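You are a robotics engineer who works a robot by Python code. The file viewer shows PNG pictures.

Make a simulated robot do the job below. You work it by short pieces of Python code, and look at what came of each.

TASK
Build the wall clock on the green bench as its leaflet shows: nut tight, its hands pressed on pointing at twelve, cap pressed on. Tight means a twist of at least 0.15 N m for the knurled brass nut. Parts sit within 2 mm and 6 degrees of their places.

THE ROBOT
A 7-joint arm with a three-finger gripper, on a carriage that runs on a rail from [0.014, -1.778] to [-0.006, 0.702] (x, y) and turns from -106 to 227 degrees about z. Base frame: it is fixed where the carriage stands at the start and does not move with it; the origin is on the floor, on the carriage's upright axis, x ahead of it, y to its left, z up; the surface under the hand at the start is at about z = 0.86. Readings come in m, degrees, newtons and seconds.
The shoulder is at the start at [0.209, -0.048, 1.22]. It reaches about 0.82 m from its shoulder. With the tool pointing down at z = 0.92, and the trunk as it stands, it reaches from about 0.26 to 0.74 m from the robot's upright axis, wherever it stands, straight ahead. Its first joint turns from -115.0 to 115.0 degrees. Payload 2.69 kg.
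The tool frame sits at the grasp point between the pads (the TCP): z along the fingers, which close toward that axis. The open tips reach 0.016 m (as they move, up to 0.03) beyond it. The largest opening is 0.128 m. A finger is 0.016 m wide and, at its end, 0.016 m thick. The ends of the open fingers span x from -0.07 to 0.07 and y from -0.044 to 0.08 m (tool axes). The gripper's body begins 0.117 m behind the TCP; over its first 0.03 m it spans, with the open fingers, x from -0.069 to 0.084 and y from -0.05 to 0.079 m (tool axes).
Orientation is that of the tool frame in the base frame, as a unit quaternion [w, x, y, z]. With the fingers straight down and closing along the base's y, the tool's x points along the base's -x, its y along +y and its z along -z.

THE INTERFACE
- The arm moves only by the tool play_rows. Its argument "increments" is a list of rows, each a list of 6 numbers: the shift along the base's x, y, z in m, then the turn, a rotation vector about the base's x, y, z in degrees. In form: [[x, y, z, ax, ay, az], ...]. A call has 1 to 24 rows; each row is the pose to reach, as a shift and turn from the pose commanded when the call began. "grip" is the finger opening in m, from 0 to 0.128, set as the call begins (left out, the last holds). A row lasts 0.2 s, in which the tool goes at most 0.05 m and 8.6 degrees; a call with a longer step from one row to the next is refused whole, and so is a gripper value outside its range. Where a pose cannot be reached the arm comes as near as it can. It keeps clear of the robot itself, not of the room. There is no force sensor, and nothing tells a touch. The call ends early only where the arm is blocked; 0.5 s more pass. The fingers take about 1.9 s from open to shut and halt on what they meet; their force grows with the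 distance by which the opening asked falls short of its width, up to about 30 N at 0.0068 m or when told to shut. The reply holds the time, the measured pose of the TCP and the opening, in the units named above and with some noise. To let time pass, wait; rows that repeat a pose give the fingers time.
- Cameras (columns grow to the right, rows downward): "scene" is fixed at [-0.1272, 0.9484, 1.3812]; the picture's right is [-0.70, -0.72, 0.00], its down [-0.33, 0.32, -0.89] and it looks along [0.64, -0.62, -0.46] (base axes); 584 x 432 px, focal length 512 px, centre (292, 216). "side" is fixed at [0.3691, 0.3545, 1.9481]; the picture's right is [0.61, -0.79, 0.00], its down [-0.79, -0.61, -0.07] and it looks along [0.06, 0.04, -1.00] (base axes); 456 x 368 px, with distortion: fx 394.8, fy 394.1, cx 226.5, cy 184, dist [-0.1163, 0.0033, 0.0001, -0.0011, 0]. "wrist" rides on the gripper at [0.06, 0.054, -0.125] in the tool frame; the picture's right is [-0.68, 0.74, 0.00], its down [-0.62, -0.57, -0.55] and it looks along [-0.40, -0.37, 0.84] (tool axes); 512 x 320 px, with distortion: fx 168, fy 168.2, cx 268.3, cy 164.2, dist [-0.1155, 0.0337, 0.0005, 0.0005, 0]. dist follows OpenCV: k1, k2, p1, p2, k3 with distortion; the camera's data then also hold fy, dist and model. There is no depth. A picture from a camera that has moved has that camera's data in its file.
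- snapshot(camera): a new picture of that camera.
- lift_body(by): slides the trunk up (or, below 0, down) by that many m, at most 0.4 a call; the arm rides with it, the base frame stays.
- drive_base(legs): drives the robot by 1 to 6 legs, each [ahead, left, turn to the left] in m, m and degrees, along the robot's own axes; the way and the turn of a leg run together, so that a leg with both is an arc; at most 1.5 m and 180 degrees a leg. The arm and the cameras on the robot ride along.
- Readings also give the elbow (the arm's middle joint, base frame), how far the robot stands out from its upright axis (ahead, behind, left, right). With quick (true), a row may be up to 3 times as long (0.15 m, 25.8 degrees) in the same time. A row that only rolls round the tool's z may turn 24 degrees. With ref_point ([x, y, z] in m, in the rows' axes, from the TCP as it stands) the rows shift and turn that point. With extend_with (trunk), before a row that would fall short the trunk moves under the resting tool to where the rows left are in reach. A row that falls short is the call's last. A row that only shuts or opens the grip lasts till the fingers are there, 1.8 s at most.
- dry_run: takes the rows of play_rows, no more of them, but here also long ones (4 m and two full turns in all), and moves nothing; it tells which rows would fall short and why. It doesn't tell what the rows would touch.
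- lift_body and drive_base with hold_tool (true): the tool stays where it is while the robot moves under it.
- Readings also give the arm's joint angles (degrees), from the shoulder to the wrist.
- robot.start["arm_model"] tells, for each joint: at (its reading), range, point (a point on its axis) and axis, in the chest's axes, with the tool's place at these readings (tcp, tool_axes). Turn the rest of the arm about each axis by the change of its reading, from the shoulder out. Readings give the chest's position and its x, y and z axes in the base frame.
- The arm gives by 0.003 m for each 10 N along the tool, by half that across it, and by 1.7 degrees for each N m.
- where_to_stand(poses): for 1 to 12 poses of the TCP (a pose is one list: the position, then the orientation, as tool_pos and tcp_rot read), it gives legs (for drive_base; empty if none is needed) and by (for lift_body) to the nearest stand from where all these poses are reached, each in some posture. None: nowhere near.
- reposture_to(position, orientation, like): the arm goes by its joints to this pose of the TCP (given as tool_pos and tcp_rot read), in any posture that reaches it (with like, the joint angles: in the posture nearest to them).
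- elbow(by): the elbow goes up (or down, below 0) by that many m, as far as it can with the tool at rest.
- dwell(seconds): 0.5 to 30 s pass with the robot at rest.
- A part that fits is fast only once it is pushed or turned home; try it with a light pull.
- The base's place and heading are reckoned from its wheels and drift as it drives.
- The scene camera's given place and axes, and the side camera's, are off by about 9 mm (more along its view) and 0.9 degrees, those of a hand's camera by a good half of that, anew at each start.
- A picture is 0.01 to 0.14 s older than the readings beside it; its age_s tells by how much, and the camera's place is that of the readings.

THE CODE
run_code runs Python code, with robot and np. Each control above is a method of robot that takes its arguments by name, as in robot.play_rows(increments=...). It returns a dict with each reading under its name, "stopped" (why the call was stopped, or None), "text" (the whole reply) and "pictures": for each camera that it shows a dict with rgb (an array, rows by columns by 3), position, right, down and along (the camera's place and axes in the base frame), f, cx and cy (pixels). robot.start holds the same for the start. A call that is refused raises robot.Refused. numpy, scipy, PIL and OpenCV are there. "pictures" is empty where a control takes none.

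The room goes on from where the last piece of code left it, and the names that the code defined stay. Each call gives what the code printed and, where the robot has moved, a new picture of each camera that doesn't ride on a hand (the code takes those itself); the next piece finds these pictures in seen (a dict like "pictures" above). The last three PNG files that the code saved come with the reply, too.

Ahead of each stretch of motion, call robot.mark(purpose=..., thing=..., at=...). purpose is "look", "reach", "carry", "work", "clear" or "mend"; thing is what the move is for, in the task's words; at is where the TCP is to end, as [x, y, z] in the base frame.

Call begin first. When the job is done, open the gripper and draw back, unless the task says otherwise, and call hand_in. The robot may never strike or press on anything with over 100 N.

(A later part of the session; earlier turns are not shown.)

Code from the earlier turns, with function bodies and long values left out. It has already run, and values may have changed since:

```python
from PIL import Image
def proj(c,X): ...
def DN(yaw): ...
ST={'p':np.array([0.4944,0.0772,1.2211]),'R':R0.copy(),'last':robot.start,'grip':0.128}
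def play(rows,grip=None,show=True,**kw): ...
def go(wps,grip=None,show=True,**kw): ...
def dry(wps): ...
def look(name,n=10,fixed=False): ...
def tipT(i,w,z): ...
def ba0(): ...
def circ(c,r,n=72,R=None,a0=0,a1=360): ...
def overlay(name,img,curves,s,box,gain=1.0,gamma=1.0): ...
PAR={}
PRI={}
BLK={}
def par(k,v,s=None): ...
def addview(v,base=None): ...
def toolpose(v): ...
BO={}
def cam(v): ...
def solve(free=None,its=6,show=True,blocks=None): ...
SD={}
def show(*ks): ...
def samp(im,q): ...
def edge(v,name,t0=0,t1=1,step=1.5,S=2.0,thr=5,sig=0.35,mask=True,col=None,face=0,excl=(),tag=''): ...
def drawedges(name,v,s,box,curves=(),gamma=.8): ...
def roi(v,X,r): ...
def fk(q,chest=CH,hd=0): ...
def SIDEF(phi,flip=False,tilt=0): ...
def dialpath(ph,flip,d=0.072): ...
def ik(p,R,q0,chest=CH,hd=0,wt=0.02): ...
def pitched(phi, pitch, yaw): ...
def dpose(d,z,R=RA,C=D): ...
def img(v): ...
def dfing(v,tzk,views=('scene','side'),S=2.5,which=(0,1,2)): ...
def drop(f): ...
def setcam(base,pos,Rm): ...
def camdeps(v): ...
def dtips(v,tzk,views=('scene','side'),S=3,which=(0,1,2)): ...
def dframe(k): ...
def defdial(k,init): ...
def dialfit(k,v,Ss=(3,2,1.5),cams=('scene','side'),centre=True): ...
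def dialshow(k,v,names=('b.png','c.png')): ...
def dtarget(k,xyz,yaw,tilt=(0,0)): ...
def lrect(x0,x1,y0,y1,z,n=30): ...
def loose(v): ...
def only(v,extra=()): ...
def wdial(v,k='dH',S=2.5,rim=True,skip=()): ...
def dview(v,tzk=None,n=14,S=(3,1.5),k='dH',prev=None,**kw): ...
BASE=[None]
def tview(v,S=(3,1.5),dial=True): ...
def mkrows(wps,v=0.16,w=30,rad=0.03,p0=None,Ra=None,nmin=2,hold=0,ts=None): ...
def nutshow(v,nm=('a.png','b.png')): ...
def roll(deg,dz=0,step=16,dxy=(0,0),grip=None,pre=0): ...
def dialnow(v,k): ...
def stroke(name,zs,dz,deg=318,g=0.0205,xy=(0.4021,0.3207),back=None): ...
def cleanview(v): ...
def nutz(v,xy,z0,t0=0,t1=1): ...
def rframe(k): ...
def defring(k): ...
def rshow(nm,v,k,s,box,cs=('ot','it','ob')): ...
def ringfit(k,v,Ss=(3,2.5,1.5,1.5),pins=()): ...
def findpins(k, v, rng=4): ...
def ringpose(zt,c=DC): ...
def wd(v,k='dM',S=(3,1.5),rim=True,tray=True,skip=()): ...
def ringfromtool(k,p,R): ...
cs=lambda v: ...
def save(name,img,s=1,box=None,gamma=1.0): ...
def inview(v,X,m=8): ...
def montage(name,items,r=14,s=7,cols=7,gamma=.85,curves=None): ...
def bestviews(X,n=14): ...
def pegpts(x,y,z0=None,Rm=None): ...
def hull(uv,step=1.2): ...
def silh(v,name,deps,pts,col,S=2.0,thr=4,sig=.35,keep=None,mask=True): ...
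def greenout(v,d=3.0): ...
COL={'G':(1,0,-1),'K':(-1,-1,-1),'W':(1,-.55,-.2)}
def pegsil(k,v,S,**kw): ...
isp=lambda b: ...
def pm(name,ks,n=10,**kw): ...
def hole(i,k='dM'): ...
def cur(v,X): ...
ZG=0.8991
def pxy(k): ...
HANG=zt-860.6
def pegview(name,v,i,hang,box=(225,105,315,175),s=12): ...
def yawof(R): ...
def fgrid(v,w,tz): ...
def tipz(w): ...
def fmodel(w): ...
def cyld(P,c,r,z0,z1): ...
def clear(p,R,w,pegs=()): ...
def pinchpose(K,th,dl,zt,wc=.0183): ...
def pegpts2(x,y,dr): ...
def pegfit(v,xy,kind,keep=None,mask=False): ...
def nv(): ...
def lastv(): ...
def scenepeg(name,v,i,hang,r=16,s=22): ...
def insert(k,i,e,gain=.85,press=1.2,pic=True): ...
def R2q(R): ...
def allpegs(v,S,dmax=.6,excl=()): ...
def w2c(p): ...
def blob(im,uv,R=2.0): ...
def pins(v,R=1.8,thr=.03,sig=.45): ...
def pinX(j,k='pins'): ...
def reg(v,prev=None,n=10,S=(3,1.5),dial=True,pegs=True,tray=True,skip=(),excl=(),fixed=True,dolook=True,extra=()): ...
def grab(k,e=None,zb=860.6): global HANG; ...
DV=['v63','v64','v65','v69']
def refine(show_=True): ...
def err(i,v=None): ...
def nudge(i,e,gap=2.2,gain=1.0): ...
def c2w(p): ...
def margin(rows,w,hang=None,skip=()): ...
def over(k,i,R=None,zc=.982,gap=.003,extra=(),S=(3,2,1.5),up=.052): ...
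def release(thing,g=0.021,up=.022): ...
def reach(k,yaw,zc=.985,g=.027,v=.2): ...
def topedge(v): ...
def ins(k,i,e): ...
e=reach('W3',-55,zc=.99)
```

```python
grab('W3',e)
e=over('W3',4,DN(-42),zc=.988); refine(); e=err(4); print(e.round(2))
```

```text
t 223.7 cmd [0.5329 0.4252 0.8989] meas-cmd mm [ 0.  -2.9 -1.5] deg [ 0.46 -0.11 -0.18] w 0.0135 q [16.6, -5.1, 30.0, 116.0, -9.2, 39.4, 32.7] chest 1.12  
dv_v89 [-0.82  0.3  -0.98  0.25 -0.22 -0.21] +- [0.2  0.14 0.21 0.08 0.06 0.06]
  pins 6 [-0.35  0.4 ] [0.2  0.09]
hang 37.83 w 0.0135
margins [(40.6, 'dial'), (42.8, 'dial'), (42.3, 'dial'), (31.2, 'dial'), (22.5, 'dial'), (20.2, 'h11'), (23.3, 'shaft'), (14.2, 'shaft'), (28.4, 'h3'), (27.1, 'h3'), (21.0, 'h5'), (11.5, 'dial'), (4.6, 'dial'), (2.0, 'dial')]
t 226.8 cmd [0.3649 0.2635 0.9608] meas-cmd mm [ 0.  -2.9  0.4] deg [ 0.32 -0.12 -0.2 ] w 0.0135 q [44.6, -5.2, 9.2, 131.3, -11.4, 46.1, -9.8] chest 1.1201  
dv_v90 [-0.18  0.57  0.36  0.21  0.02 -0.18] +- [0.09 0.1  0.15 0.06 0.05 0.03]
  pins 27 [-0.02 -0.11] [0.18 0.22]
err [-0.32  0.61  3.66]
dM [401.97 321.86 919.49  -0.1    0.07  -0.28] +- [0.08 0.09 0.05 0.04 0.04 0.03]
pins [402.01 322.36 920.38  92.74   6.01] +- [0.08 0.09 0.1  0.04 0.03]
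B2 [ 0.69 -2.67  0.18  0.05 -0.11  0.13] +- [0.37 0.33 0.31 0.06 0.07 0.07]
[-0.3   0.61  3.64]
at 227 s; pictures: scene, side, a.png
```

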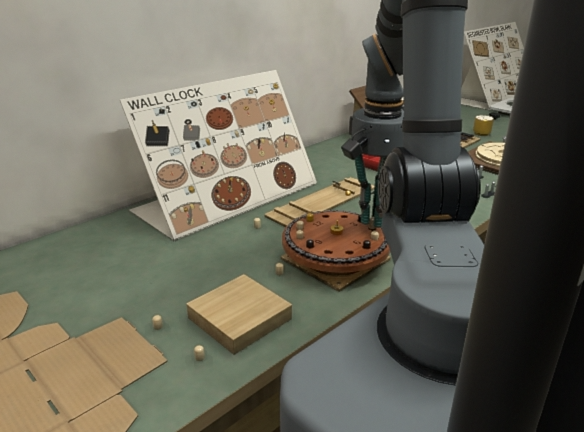

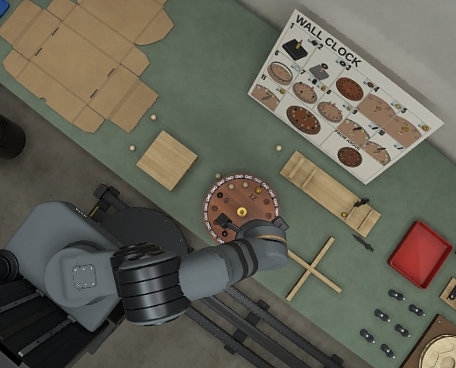

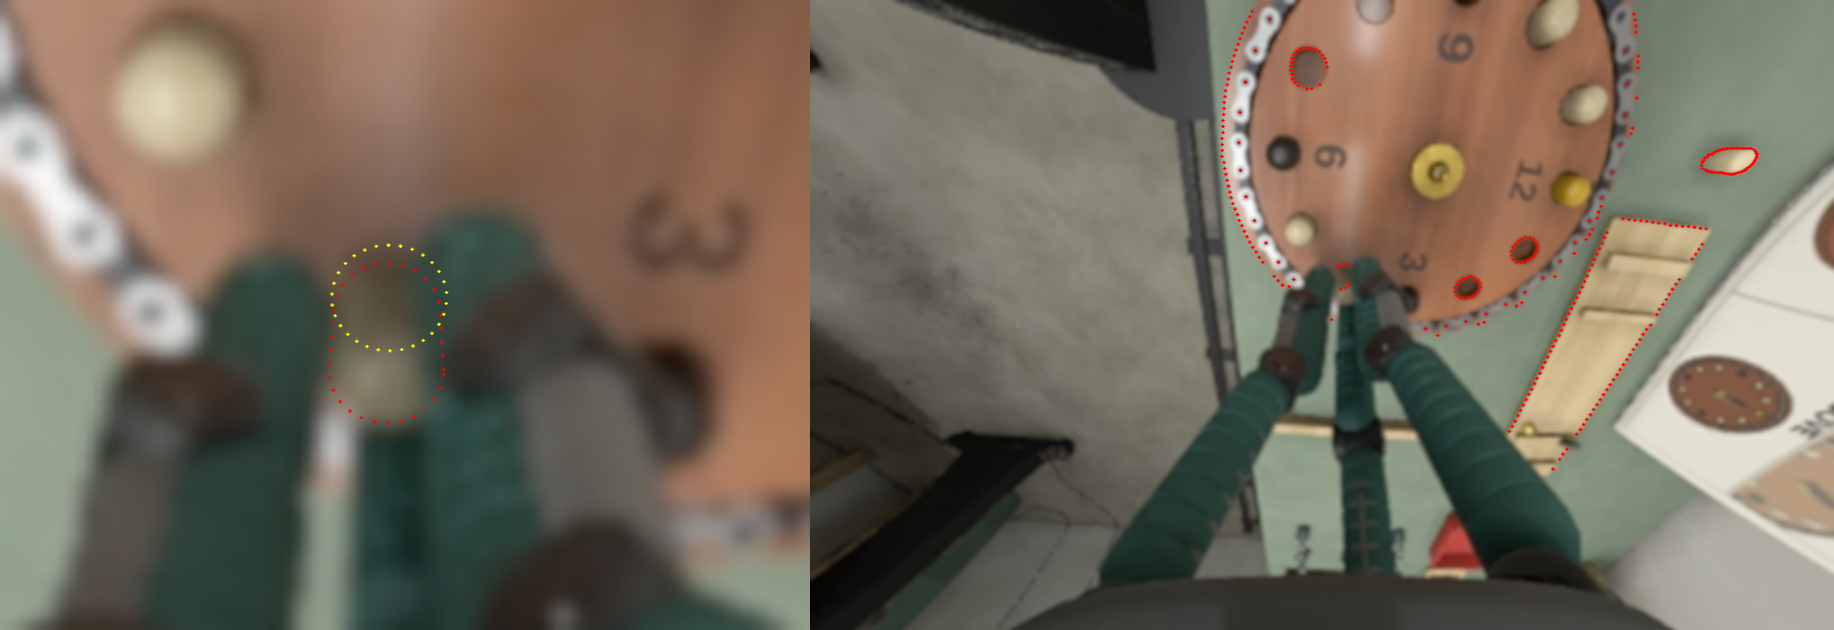

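```python
ins('W3',4,e); release('light peg',.022)
e=reach('W5',-65,zc=.99)
```

```text
t 228.0 cmd [0.3651 0.263  0.9494] meas-cmd mm [ 1.  -1.5  1.5] deg [ 0.17 -0.19 -0.2 ] w 0.0135 q [44.3, -4.9, 11.0, 132.2, -10.6, 42.7, -8.7] chest 1.1202  
dv_v91 [ 0.1   0.31  0.66  0.05 -0.18 -0.19] +- [0.09 0.09 0.14 0.06 0.05 0.03]
  pins 25 [-0.06 -0.08] [0.25 0.27]
peg bottom [366.54 260.47 912.02] err [ 0.33 -0.16 -7.47]
slip px -0.12
t 229.5 cmd [0.3651 0.263  0.9714] meas-cmd mm [ 1.  -3.8 -0.9] deg [ 0.24 -0.34  0.31] w 0.0218 q [44.8, -5.3, 8.0, 129.8, -12.4, 49.1, -11.1] chest 1.1201  
margins [(15.3, 'h4'), (13.6, 'shaft'), (16.6, 'shaft'), (19.5, 'shaft'), (26.9, 'h9'), (29.3, 'h9'), (47.1, 'dial'), (57.1, 'block'), (51.7, 'block'), (46.3, 'block'), (40.9, 'block'), (32.2, 'block'), (25.8, 'block'), (20.8, 'block'), (19.4, 'block'), (16.6, 'block'), (16.4, 'block')]
t 233.2 cmd [0.4632 0.6752 0.8987] meas-cmd mm [ 0.7 -3.1 -0.7] deg [ 0.04 -0.16 -0.09] w 0.0265 q [-17.0, -3.0, 22.4, 132.1, -7.6, 29.5, 77.5] chest 1.1201  
dv_v92 [ 0.83 -0.88 -0.77  0.15 -0.09 -0.03] +- [0.48 0.36 0.48 0.14 0.16 0.14]
peg 42 [463.94 672.81   0.29] [0.16 0.22 0.1 ]
peg minus tool axis [-0.46  1.01 -0.77] map [463.65 672.66]
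at 233 s; pictures: scene, side, b.png, c.png
```

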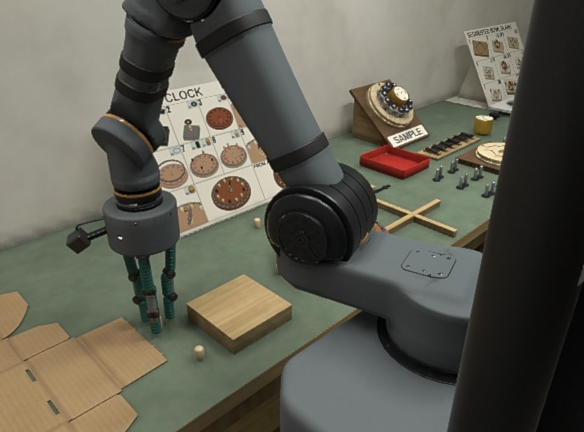

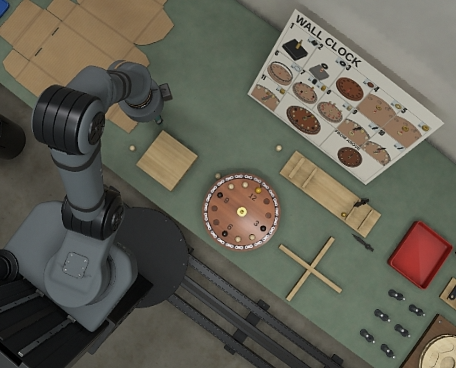

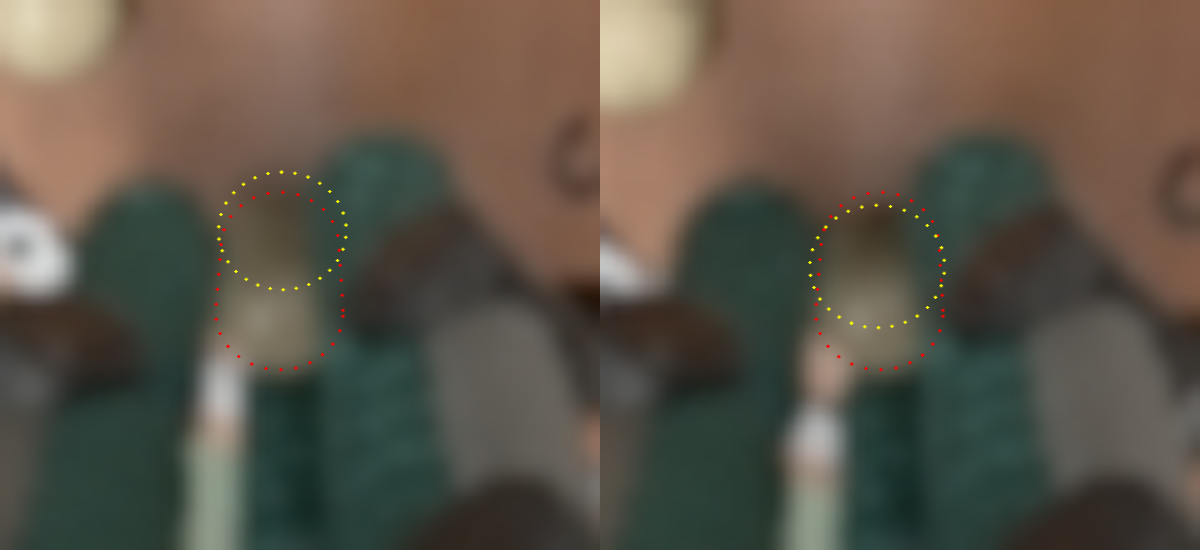

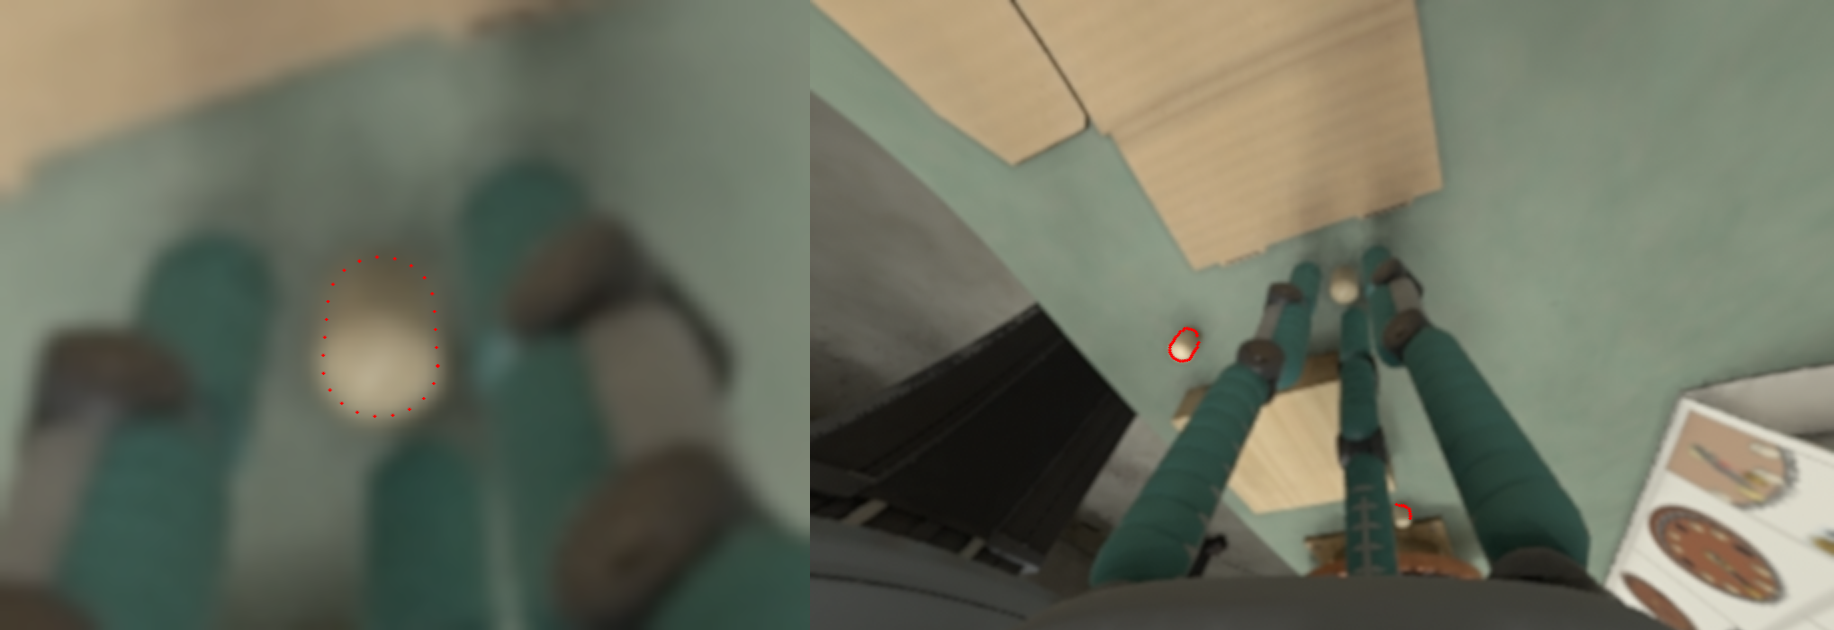

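```python
grab('W5',e*.8)
DY=-.43; h=w2c(hole(2)*1e-3+[0,0,.031]); robot.mark(purpose='carry',thing='light peg',at=[float(x) for x in h])
p0=ST['p'].copy(); t=np.array([h[0]-.0035,h[1]-DY,.993])
wps=[(p0+[0,0,.018],None,.08),(p0+[0,0,.05],None),(t,DN(-80))]; rows=mkrows(wps,w=38); print(margin(rows,.014,HANG)[1::2])
play(rows)
c0=np.array(ST['last']['chest position']); m0=np.array(ST['last']['tool_pos'])
r=robot.drive_base(legs=[[0.0035,DY,0.0]]); print(r['text']); ST['last']=r
dC=np.array(r['chest position'])-c0; print(dC,np.array(r['tool_pos'])-m0)
ST['p']=ST['p']+[dC[0],dC[1],0]
par('B3',PAR['B2']*[.3,.3,1,1,1,.5],[6,6,1,.15,.15,.6]); BO['B3']=np.array([.45,.3,.9]); BASE[0]='B3'
v=nv(); look(v,10,fixed=True); addview(v,'B3'); loose(v)
reg(v,dolook=False,S=(6,4,2.5,2,1.5),extra=('B3',)); show('B3'); print(err(2))
drawedges('a.png',v,2,(0,0,512,320))
```

```text
t 234.3 cmd [0.4632 0.6752 0.8987] meas-cmd mm [ 0.7 -3.1 -0.5] deg [ 0.04 -0.16 -0.09] w 0.0138 q [-17.0, -3.0, 22.3, 132.1, -7.5, 29.5, 77.5] chest 1.1201  
dv_v93 [ 0.95 -0.99 -0.85  0.19 -0.07 -0.08] +- [0.47 0.32 0.47 0.12 0.15 0.11]
hang 37.69 w 0.0138
[(23.2, 'block'), (26.9, 'block'), (30.9, 'block'), (47.6, 'block'), (67.8, 'block'), (81.2, 'block'), (86.4, 'block')]
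t 236.2 cmd [0.4323 0.6929 0.993 ] meas-cmd mm [ 1.8 -3.7 -1.9] deg [ 0.41 -0.05  0.23] w 0.0133 q [-19.4, -4.8, 4.3, 128.2, -14.1, 55.1, 89.1] chest 1.1193  
time_s: 239.2
tool_pos: [0.438, 0.2488, 0.9923]
tcp_rot: [-0.002, 0.642, 0.767, 0.004]
width: 0.0133
joint angles: [-19.4, -4.8, 4.2, 128.4, -14.1, 54.9, 89.0]
elbow: [0.2603, 0.1687, 1.4031]
trunk travel left (down, up): [-0.737, 0.253]
robot x, y, heading: [0.0006, 0.0955, -0.4]
stands out: [0.504, 0.219, 0.82, 2.082]
chest position: [-0.0002, 0.0933, 1.1206]
chest axes: [[1.0, -0.0016, 0.0], [0.0016, 1.0, 0.0003], [0.0, -0.0003, 1.0]]
[ 0.0044 -0.4391  0.0013] [ 0.0039 -0.4404  0.0012]
dv_v94 [-0.   -0.04 -0.4   0.16 -0.05  0.02] +- [0.79 0.79 0.52 0.12 0.12 0.19]
  pins 21 [-0.03  0.14] [0.15 0.2 ]
B3 [ 0.26 -2.64 -0.92  0.19 -0.16  0.24] +- [0.83 0.82 0.53 0.11 0.12 0.19]
[-0.1052 -9.2722 34.3134]
at 239 s; pictures: scene, side, a.png
```

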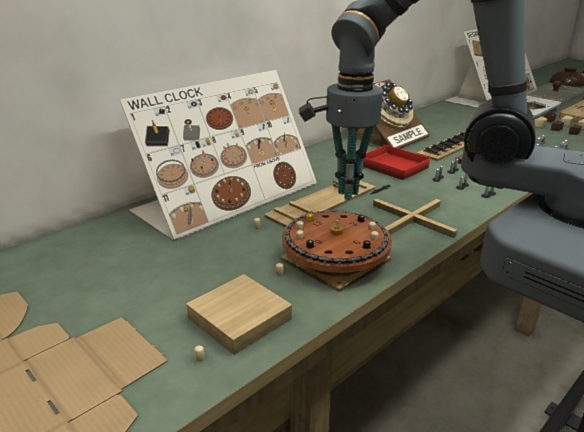

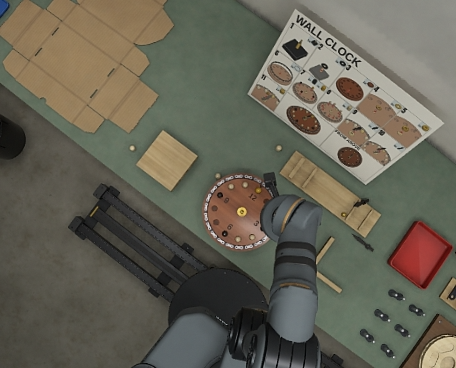

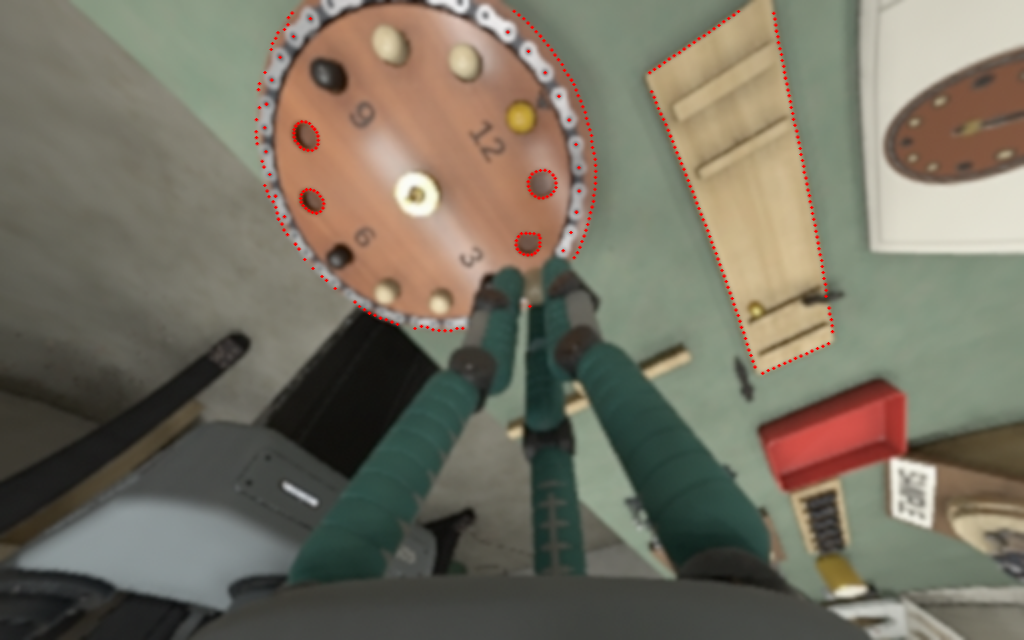

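```python
DV.append(lastv()); PRI['B3']=(PAR['B3'].copy(),np.array([2,2,2,.15,.15,.25]))
h=hole(2)*1e-3; t=w2c([h[0],h[1],h[2]+HANG*1e-3+.003])
go([([t[0],t[1],.982],None,.06),(t,None,.05)])
v=nv(); reg(v,S=(3,2,1.5)); DV.append(v); refine(); e=err(2); print(e.round(2))
pegview('a.png',v,2,HANG,s=9)
```

```text
t 240.6 cmd [0.4367 0.2631 0.9616] meas-cmd mm [ 1.5 -4.1 -1.8] deg [ 0.34 -0.13  0.14] w 0.0133 q [-21.0, -4.2, 9.0, 131.4, -11.3, 45.6, 92.7] chest 1.1206  
dv_v95 [-0.13  0.28 -0.14  0.2  -0.03 -0.02] +- [0.1  0.08 0.09 0.05 0.05 0.02]
  pins 23 [-0.12  0.07] [0.14 0.36]
dM [402.04 321.83 919.48  -0.08   0.07  -0.23] +- [0.07 0.08 0.05 0.04 0.04 0.03]
pins [402.1  322.33 920.33  92.75   6.05] +- [0.07 0.08 0.09 0.04 0.03]
B3 [ 0.28 -2.43 -1.13  0.31 -0.18  0.24] +- [0.57 0.56 0.43 0.1  0.1  0.12]
[-0.27  0.41  3.13]
at 241 s; pictures: scene, side, a.png
```

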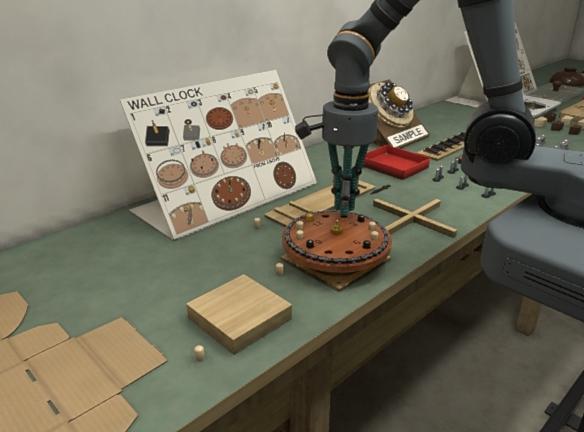

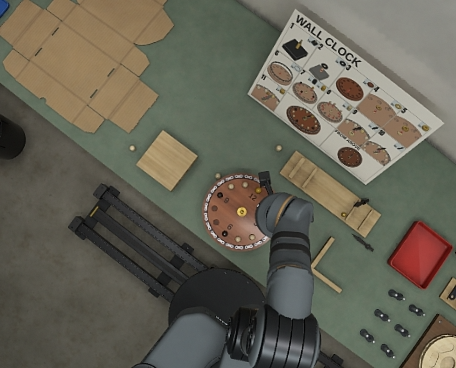

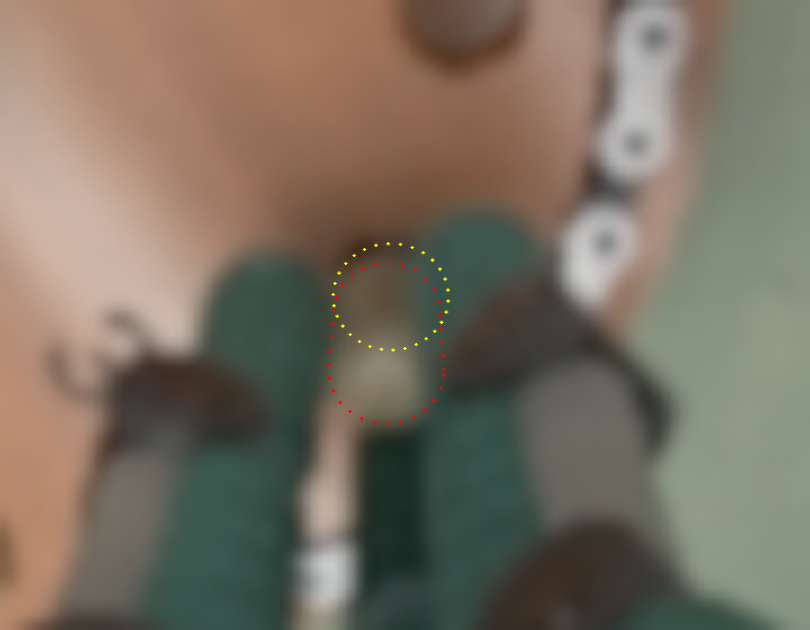

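```python
ins('W5',2,e); release('light peg',.022)
e=reach('W4',-85,zc=.985)
```

```text
t 241.7 cmd [0.4369 0.2627 0.9506] meas-cmd mm [ 1.9 -4.1 -2.2] deg [ 0.5  -0.12  0.14] w 0.0133 q [-21.0, -4.0, 10.6, 132.6, -10.3, 42.5, 93.3] chest 1.1206  
dv_v96 [ 0.03 -0.13  0.77  0.11  0.1  -0.04] +- [0.09 0.07 0.09 0.04 0.05 0.02]
  pins 21 [-0.16  0.09] [0.21 0.3 ]
peg bottom [437.28 260.12 912.33] err [ 0.03 -0.15 -7.15]
slip px 0.12
t 243.3 cmd [0.4369 0.2627 0.9726] meas-cmd mm [-0.8 -4.4 -0.2] deg [ 0.51 -0.28  0.14] w 0.0215 q [-20.9, -4.3, 7.3, 130.3, -12.3, 49.0, 91.7] chest 1.1206  
margins [(13.2, 'h2'), (19.8, 'h2'), (19.3, 'h0'), (33.7, 'dial'), (59.4, 'dial'), (66.6, 'tray'), (50.9, 'tray'), (32.9, 'tray'), (21.5, 'tray'), (15.8, 'tray'), (15.0, 'tray'), (15.0, 'tray')]
t 246.2 cmd [0.6061 0.3465 0.8995] meas-cmd mm [ 1.  -2.1 -0.9] deg [0.4  0.1  0.11] w 0.0265 q [-23.0, -2.0, 47.8, 78.3, -16.5, 62.9, 92.5] chest 1.1206  
dv_v97 [ 1.44 -0.26 -0.72  0.   -0.06  0.19] +- [0.27 0.3  0.32 0.11 0.07 0.09]
peg 36 [607.37 345.33   0.29] [0.19 0.2  0.11]
peg minus tool axis [-0.37  0.7  -0.72] map [606.36 344.8 ]
at 246 s; pictures: scene, side, b.png, c.png
```

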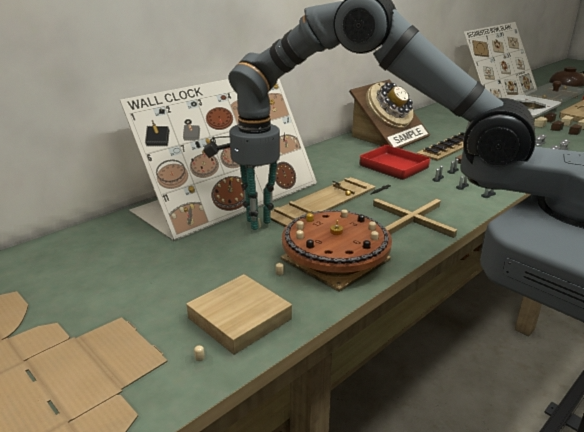

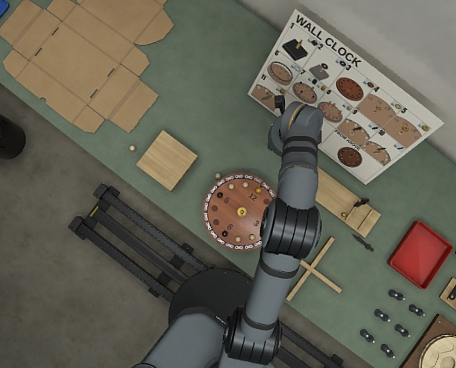

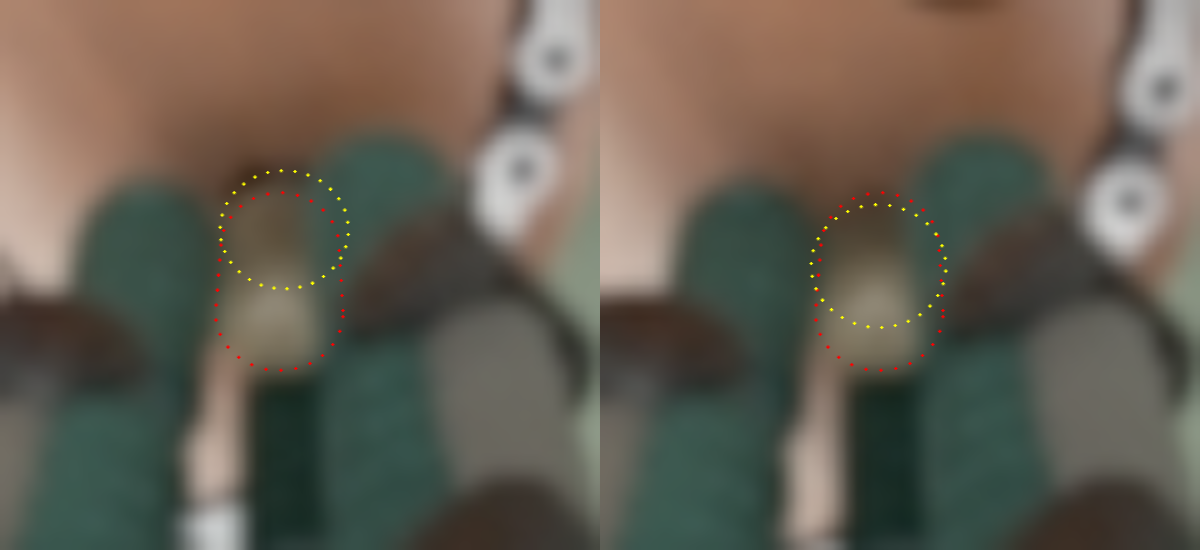

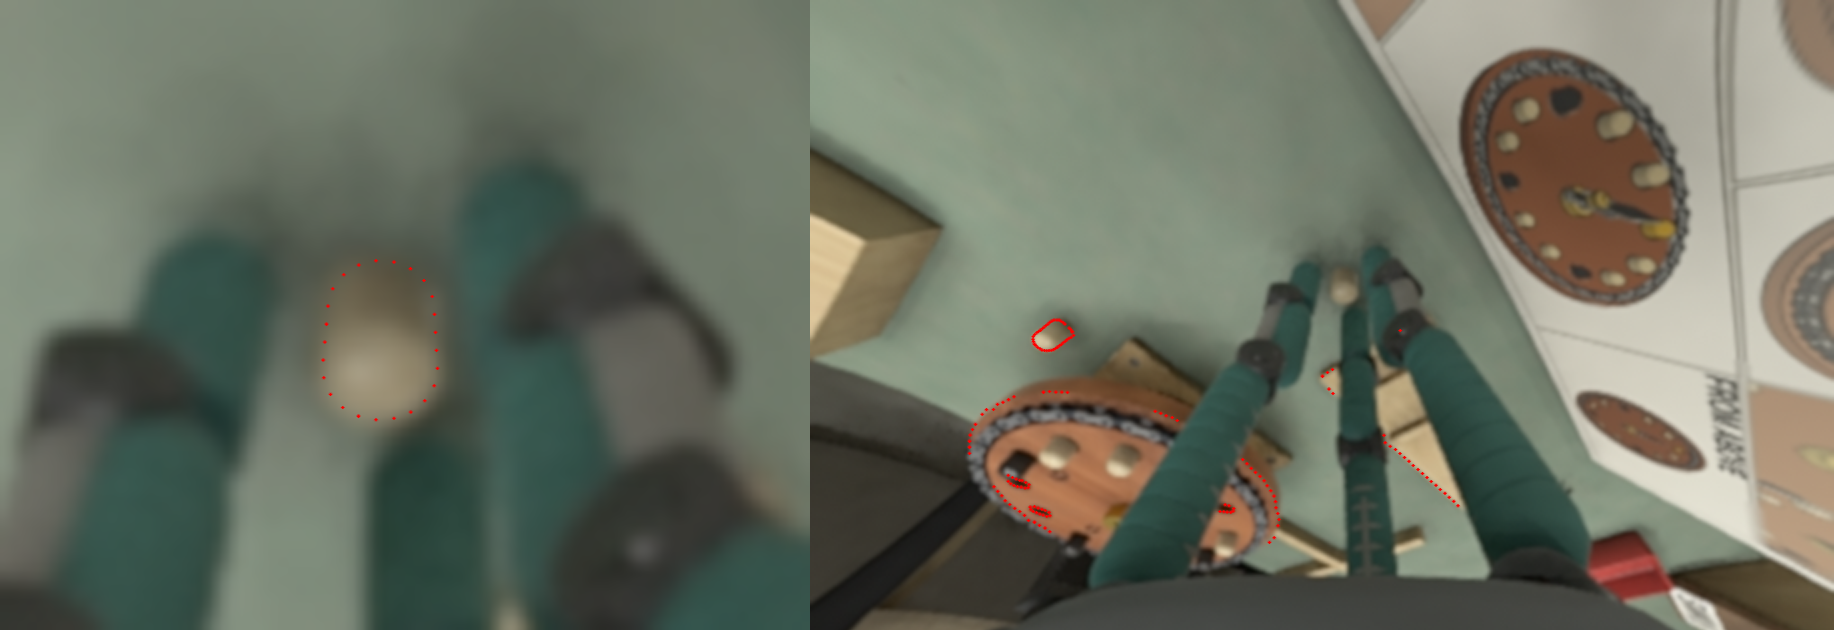

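```python
grab('W4',e*.8)
e=over('W4',1,DN(-62)); refine(); e=err(1); print(e.round(2))
```

```text
t 247.2 cmd [0.6061 0.3465 0.8995] meas-cmd mm [ 1.  -2.1 -0.9] deg [0.4  0.1  0.11] w 0.0135 q [-23.0, -2.0, 47.8, 78.4, -16.5, 62.9, 92.5] chest 1.1206  
dv_v98 [ 1.27 -0.6  -0.6   0.08 -0.08  0.11] +- [0.16 0.23 0.26 0.1  0.07 0.07]
hang 37.84 w 0.0135
margins [(20.9, 'tray'), (25.1, 'tray'), (44.6, 'tray'), (66.3, 'tray'), (74.0, 'dial'), (47.3, 'dial'), (27.8, 'h0'), (21.2, 'h0'), (20.9, 'dial'), (11.5, 'dial'), (4.6, 'dial'), (2.0, 'dial')]
t 249.9 cmd [0.463  0.2887 0.9618] meas-cmd mm [ 1.2 -3.9 -1.7] deg [ 0.55 -0.2   0.15] w 0.0135 q [-20.3, -7.4, 14.8, 122.8, -12.2, 49.0, 76.1] chest 1.1206  
dv_v99 [ 0.82 -1.38 -0.38  0.19 -0.08 -0.04] +- [0.11 0.09 0.09 0.07 0.06 0.03]
  pins 27 [-0.07 -0.02] [0.22 0.12]
err [ 0.8  -1.15  2.92]
dM [402.05 321.83 919.48  -0.08   0.09  -0.23] +- [0.07 0.08 0.05 0.04 0.04 0.03]
pins [402.12 322.32 920.3   92.75   6.05] +- [0.07 0.08 0.09 0.04 0.03]
B3 [ 0.59 -2.83 -1.25  0.36 -0.2   0.22] +- [0.47 0.47 0.35 0.09 0.09 0.11]
[ 0.8  -1.18  2.91]
at 250 s; pictures: scene, side, a.png
```

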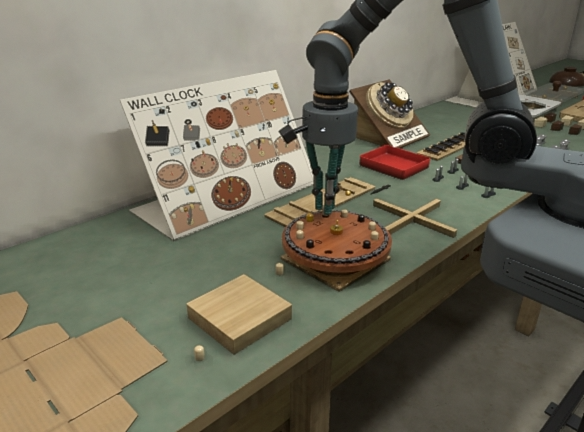

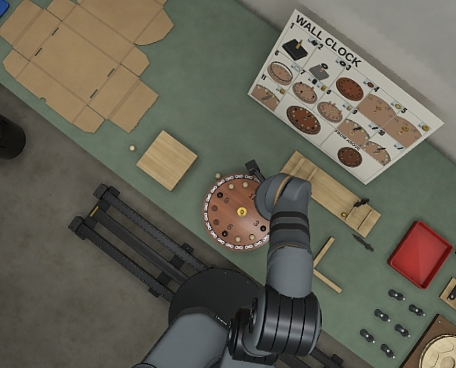

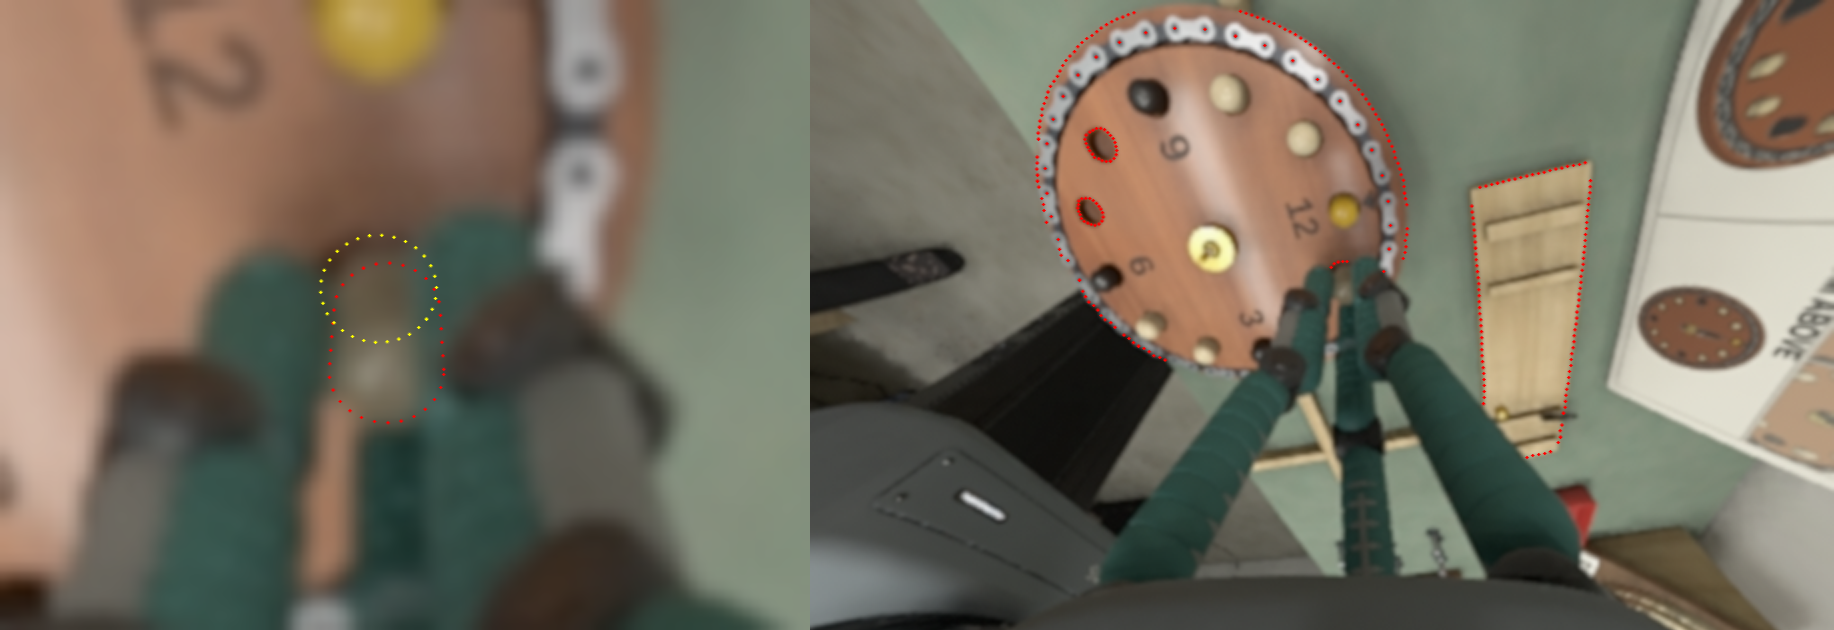

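```python
ins('W4',1,e); release('light peg',.022)
t=w2c([*pxy('W6'),ZG]); s=dry([([.43,.45,.985],DN(-45)),([t[0],t[1],.955],DN(-25)),(t,None)]); print(s); assert 'every row' in s
e=reach('W6',-25,zc=.985)
```

```text
t 251.1 cmd [0.4623 0.2897 0.9511] meas-cmd mm [ 0.  -4.3 -0.4] deg [ 0.55 -0.2   0.15] w 0.0135 q [-20.6, -7.3, 16.0, 124.0, -11.4, 46.1, 77.2] chest 1.1206  
dv_v100 [-0.07 -0.48  0.04  0.1  -0.02 -0.01] +- [0.1  0.08 0.09 0.06 0.06 0.03]
  pins 26 [-0.12 -0.01] [0.21 0.23]
peg bottom [462.81 286.44 912.  ] err [-0.51  0.31 -7.48]
slip px 0.0
t 252.6 cmd [0.4623 0.2897 0.9731] meas-cmd mm [ 0.7 -3.6 -1.7] deg [ 0.59 -0.35  0.15] w 0.0217 q [-20.5, -7.5, 13.1, 121.9, -13.1, 51.9, 75.6] chest 1.1206  
every row is in reach
margins [(13.8, 'h1'), (19.3, 'h0'), (21.5, 'h11'), (21.7, 'h10'), (27.9, 'h9'), (41.5, 'dial'), (56.5, 'block'), (51.4, 'block'), (46.2, 'block'), (41.0, 'block'), (30.8, 'block'), (20.9, 'block'), (14.2, 'block'), (14.1, 'block'), (9.9, 'block'), (9.6, 'block')]
t 256.1 cmd [0.3611 0.6679 0.8984] meas-cmd mm [ 0.1 -5.4 -0.9] deg [0.16 0.2  0.4 ] w 0.0262 q [-52.3, -12.9, 58.5, 55.3, -21.7, 78.0, 67.6] chest 1.1206  
Traceback (most recent call last):
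  File "code119", line 16, in reach
    vv=nv(); p,R=reg(vv,excl=(k,))
                 ~~~^^^^^^^^^^^^^^
  File "code108", line 15, in reg
    only(v,extra)
    ~~~~^^^^^^^^^
  File "code36", line 6, in only
    def only(v,extra=()): solve(free=['dv_'+v,*extra],blocks=lambda k:v in k[1].replace('#t','').split('@'),show=False)
                          ~~~~~^^^^^^^^^^^^^^^^^^^^^^^^^^^^^^^^^^^^^^^^^^^^^^^^^^^^^^^^^^^^^^^^^^^^^^^^^^^^^^^^^^^^^^^^
  File "code10", line 57, in solve
    if np.abs(dx).max()<0.01: break
       ~~~~~~~~~~~~~~^^
ValueError: zero-size array to reduction operation maximum which has no identity
at 256 s; pictures: scene, side, b.png
```

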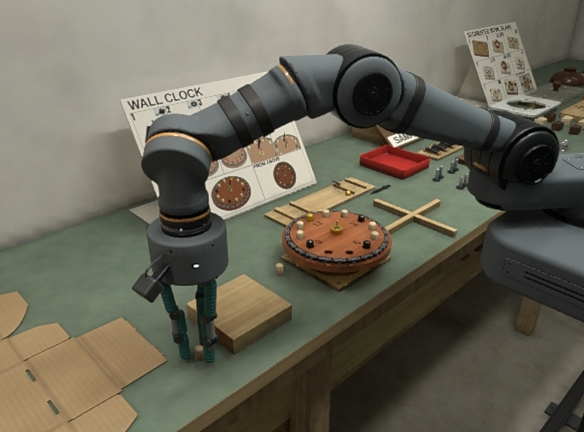

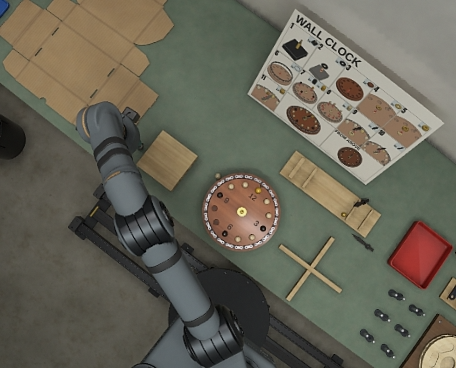

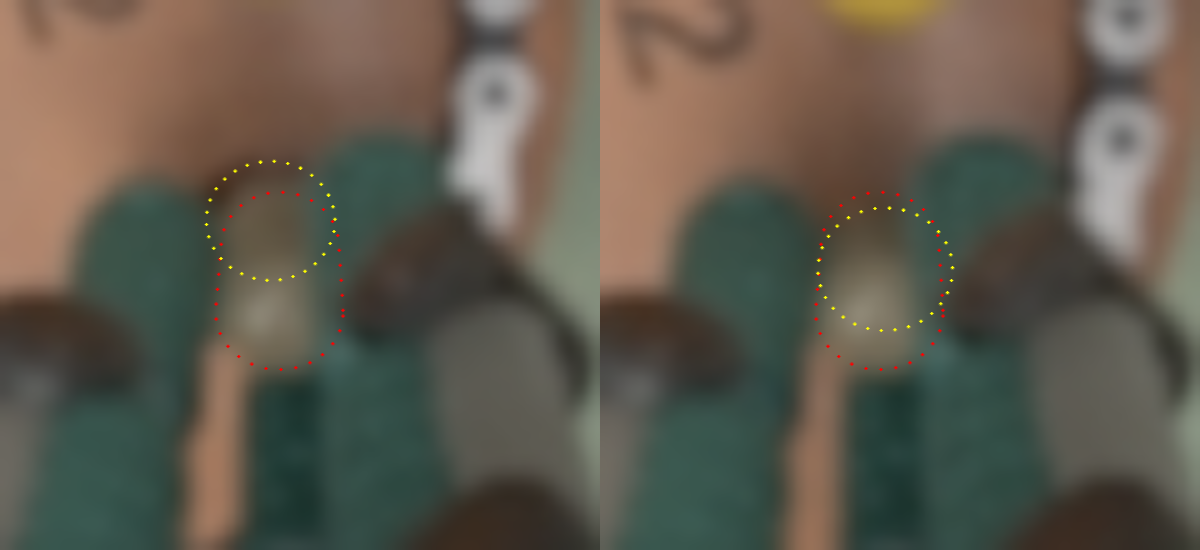

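```python
def only(v,extra=()):
    f=lambda k:v in k[1].replace('#t','').split('@')
    if any(f(k) for k in BLK): solve(free=['dv_'+v,*extra],blocks=f,show=False)
v=lastv(); SD.setdefault('dv_'+v,np.zeros(6)); print(v)
for S in (3,2,1.5):
    edge(v,'bench',.0,1.,col=(.3,-1,0),S=S,step=3,thr=3)
    silh(v,'pW6',['pW6','pegs'],lambda:pegpts2(*PAR['pW6'],.3),COL['W'],S=S,thr=2); only(v)
show('dv_'+v); p,R=toolpose(v); print(p*1e3,PAR['pW6'])
c=cam(v); A=overlay(None,img(v),[hull(proj(c,pegpts(*PAR['pW6'])),2)[0]],9,(225,105,315,175),gamma=.75); B=drawedges(None,v,2,(0,0,512,320))[:A.shape[0]]
Image.fromarray(np.hstack([A,B])).save('c.png')
c=cam('scene'); overlay('b.png',img('scene@'+v),[hull(proj(c,pegpts(*PAR['pW6'])),1)[0]]+[proj(c,p+circ(tipT(i,.0265,.0293),.0078,20)@R.T) for i in range(3)],16,roi('scene',[.36,.665,.875],28),gamma=.7)
```

```text
v101
dv_v101 [ 0.49 -1.75 -0.85  0.02 -0.17  0.13] +- [0.17 0.28 0.37 0.16 0.16 0.08]
[360.7588 662.9982 898.2398] [360.4624 664.8418]
at 256 s; pictures: c.png, b.png
```

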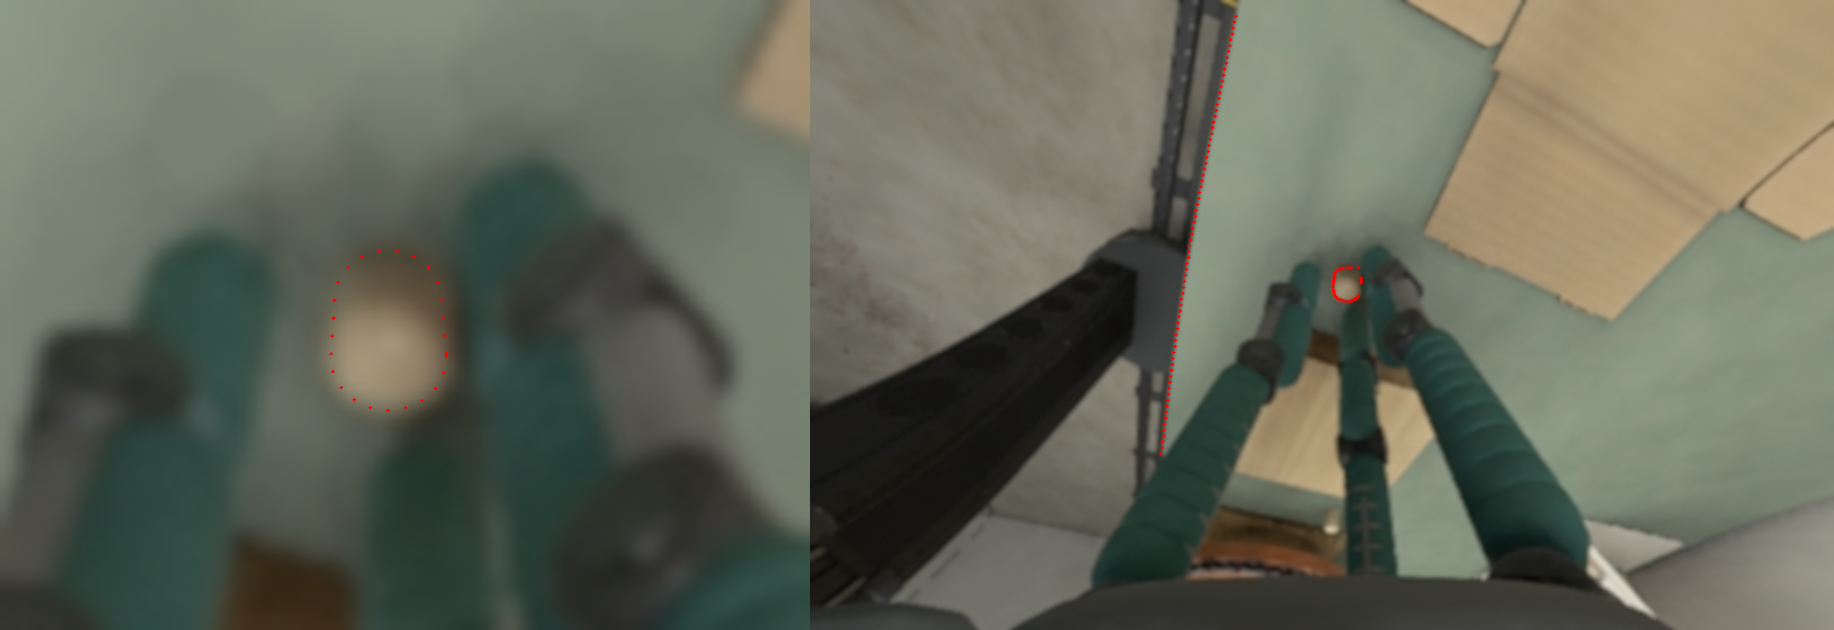

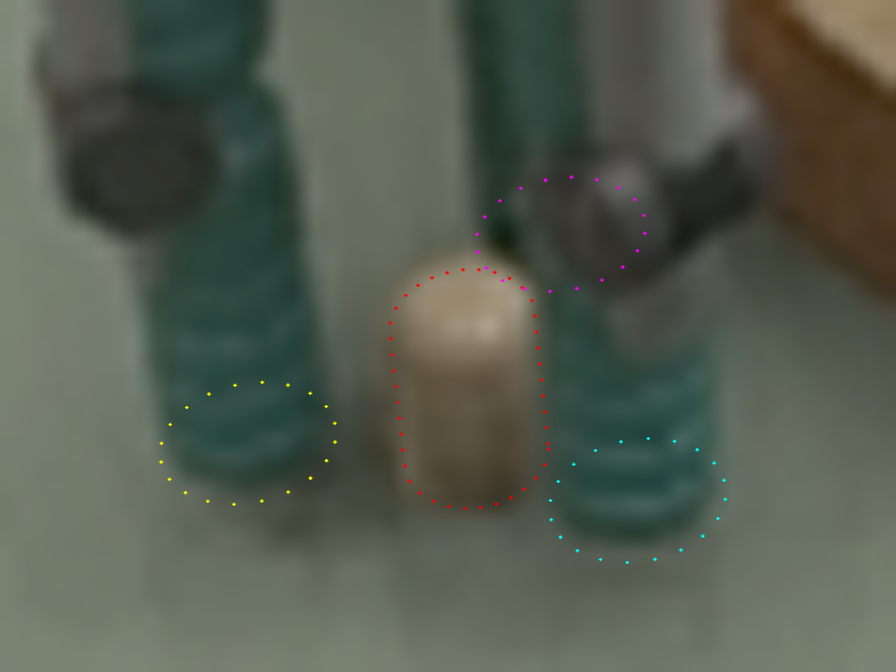

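```python
grab('W6',np.array([-.3,2.0,0]))
e=over('W6',8,DN(-32),up=.06); refine(); e=err(8); print(e.round(2))
```

```text
t 257.1 cmd [0.3609 0.6692 0.8984] meas-cmd mm [-0.5 -5.  -0.7] deg [0.16 0.2  0.4 ] w 0.0143 q [-52.5, -12.6, 58.9, 54.4, -21.9, 78.6, 67.4] chest 1.1206  
dv_v102 [ 0.49 -1.75 -0.85  0.02 -0.17  0.13] +- []
hang 37.64 w 0.0143
margins [(16.8, 'block'), (20.8, 'block'), (27.8, 'block'), (34.7, 'block'), (42.3, 'block'), (50.3, 'block'), (56.8, 'block'), (59.6, 'block'), (47.4, 'dial'), (29.6, 'dial'), (26.1, 'h9'), (20.3, 'dial'), (11.1, 'dial'), (4.5, 'dial'), (2.0, 'dial')]
t 260.4 cmd [0.3666 0.3868 0.9614] meas-cmd mm [ 0.1 -3.2 -1.8] deg [-0.05  0.25  0.42] w 0.0143 q [-29.9, -20.9, 12.0, 127.3, -12.0, 47.3, 69.7] chest 1.1206  
dv_v103 [ 0.18 -0.41 -1.11 -0.18  0.2   0.31] +- [0.12 0.12 0.24 0.07 0.08 0.05]
  pins 18 [ 0.04 -0.06] [0.14 0.14]
err [-0.02 -0.4   2.19]
dM [402.06 321.84 919.49  -0.09   0.09  -0.22] +- [0.07 0.08 0.05 0.04 0.04 0.03]
pins [402.13 322.32 920.3   92.75   6.05] +- [0.07 0.08 0.09 0.04 0.02]
B3 [ 0.62 -2.97 -1.55  0.29 -0.17  0.28] +- [0.41 0.41 0.31 0.08 0.08 0.09]
[-0.01 -0.42  2.11]
at 260 s; pictures: scene, side, a.png
```

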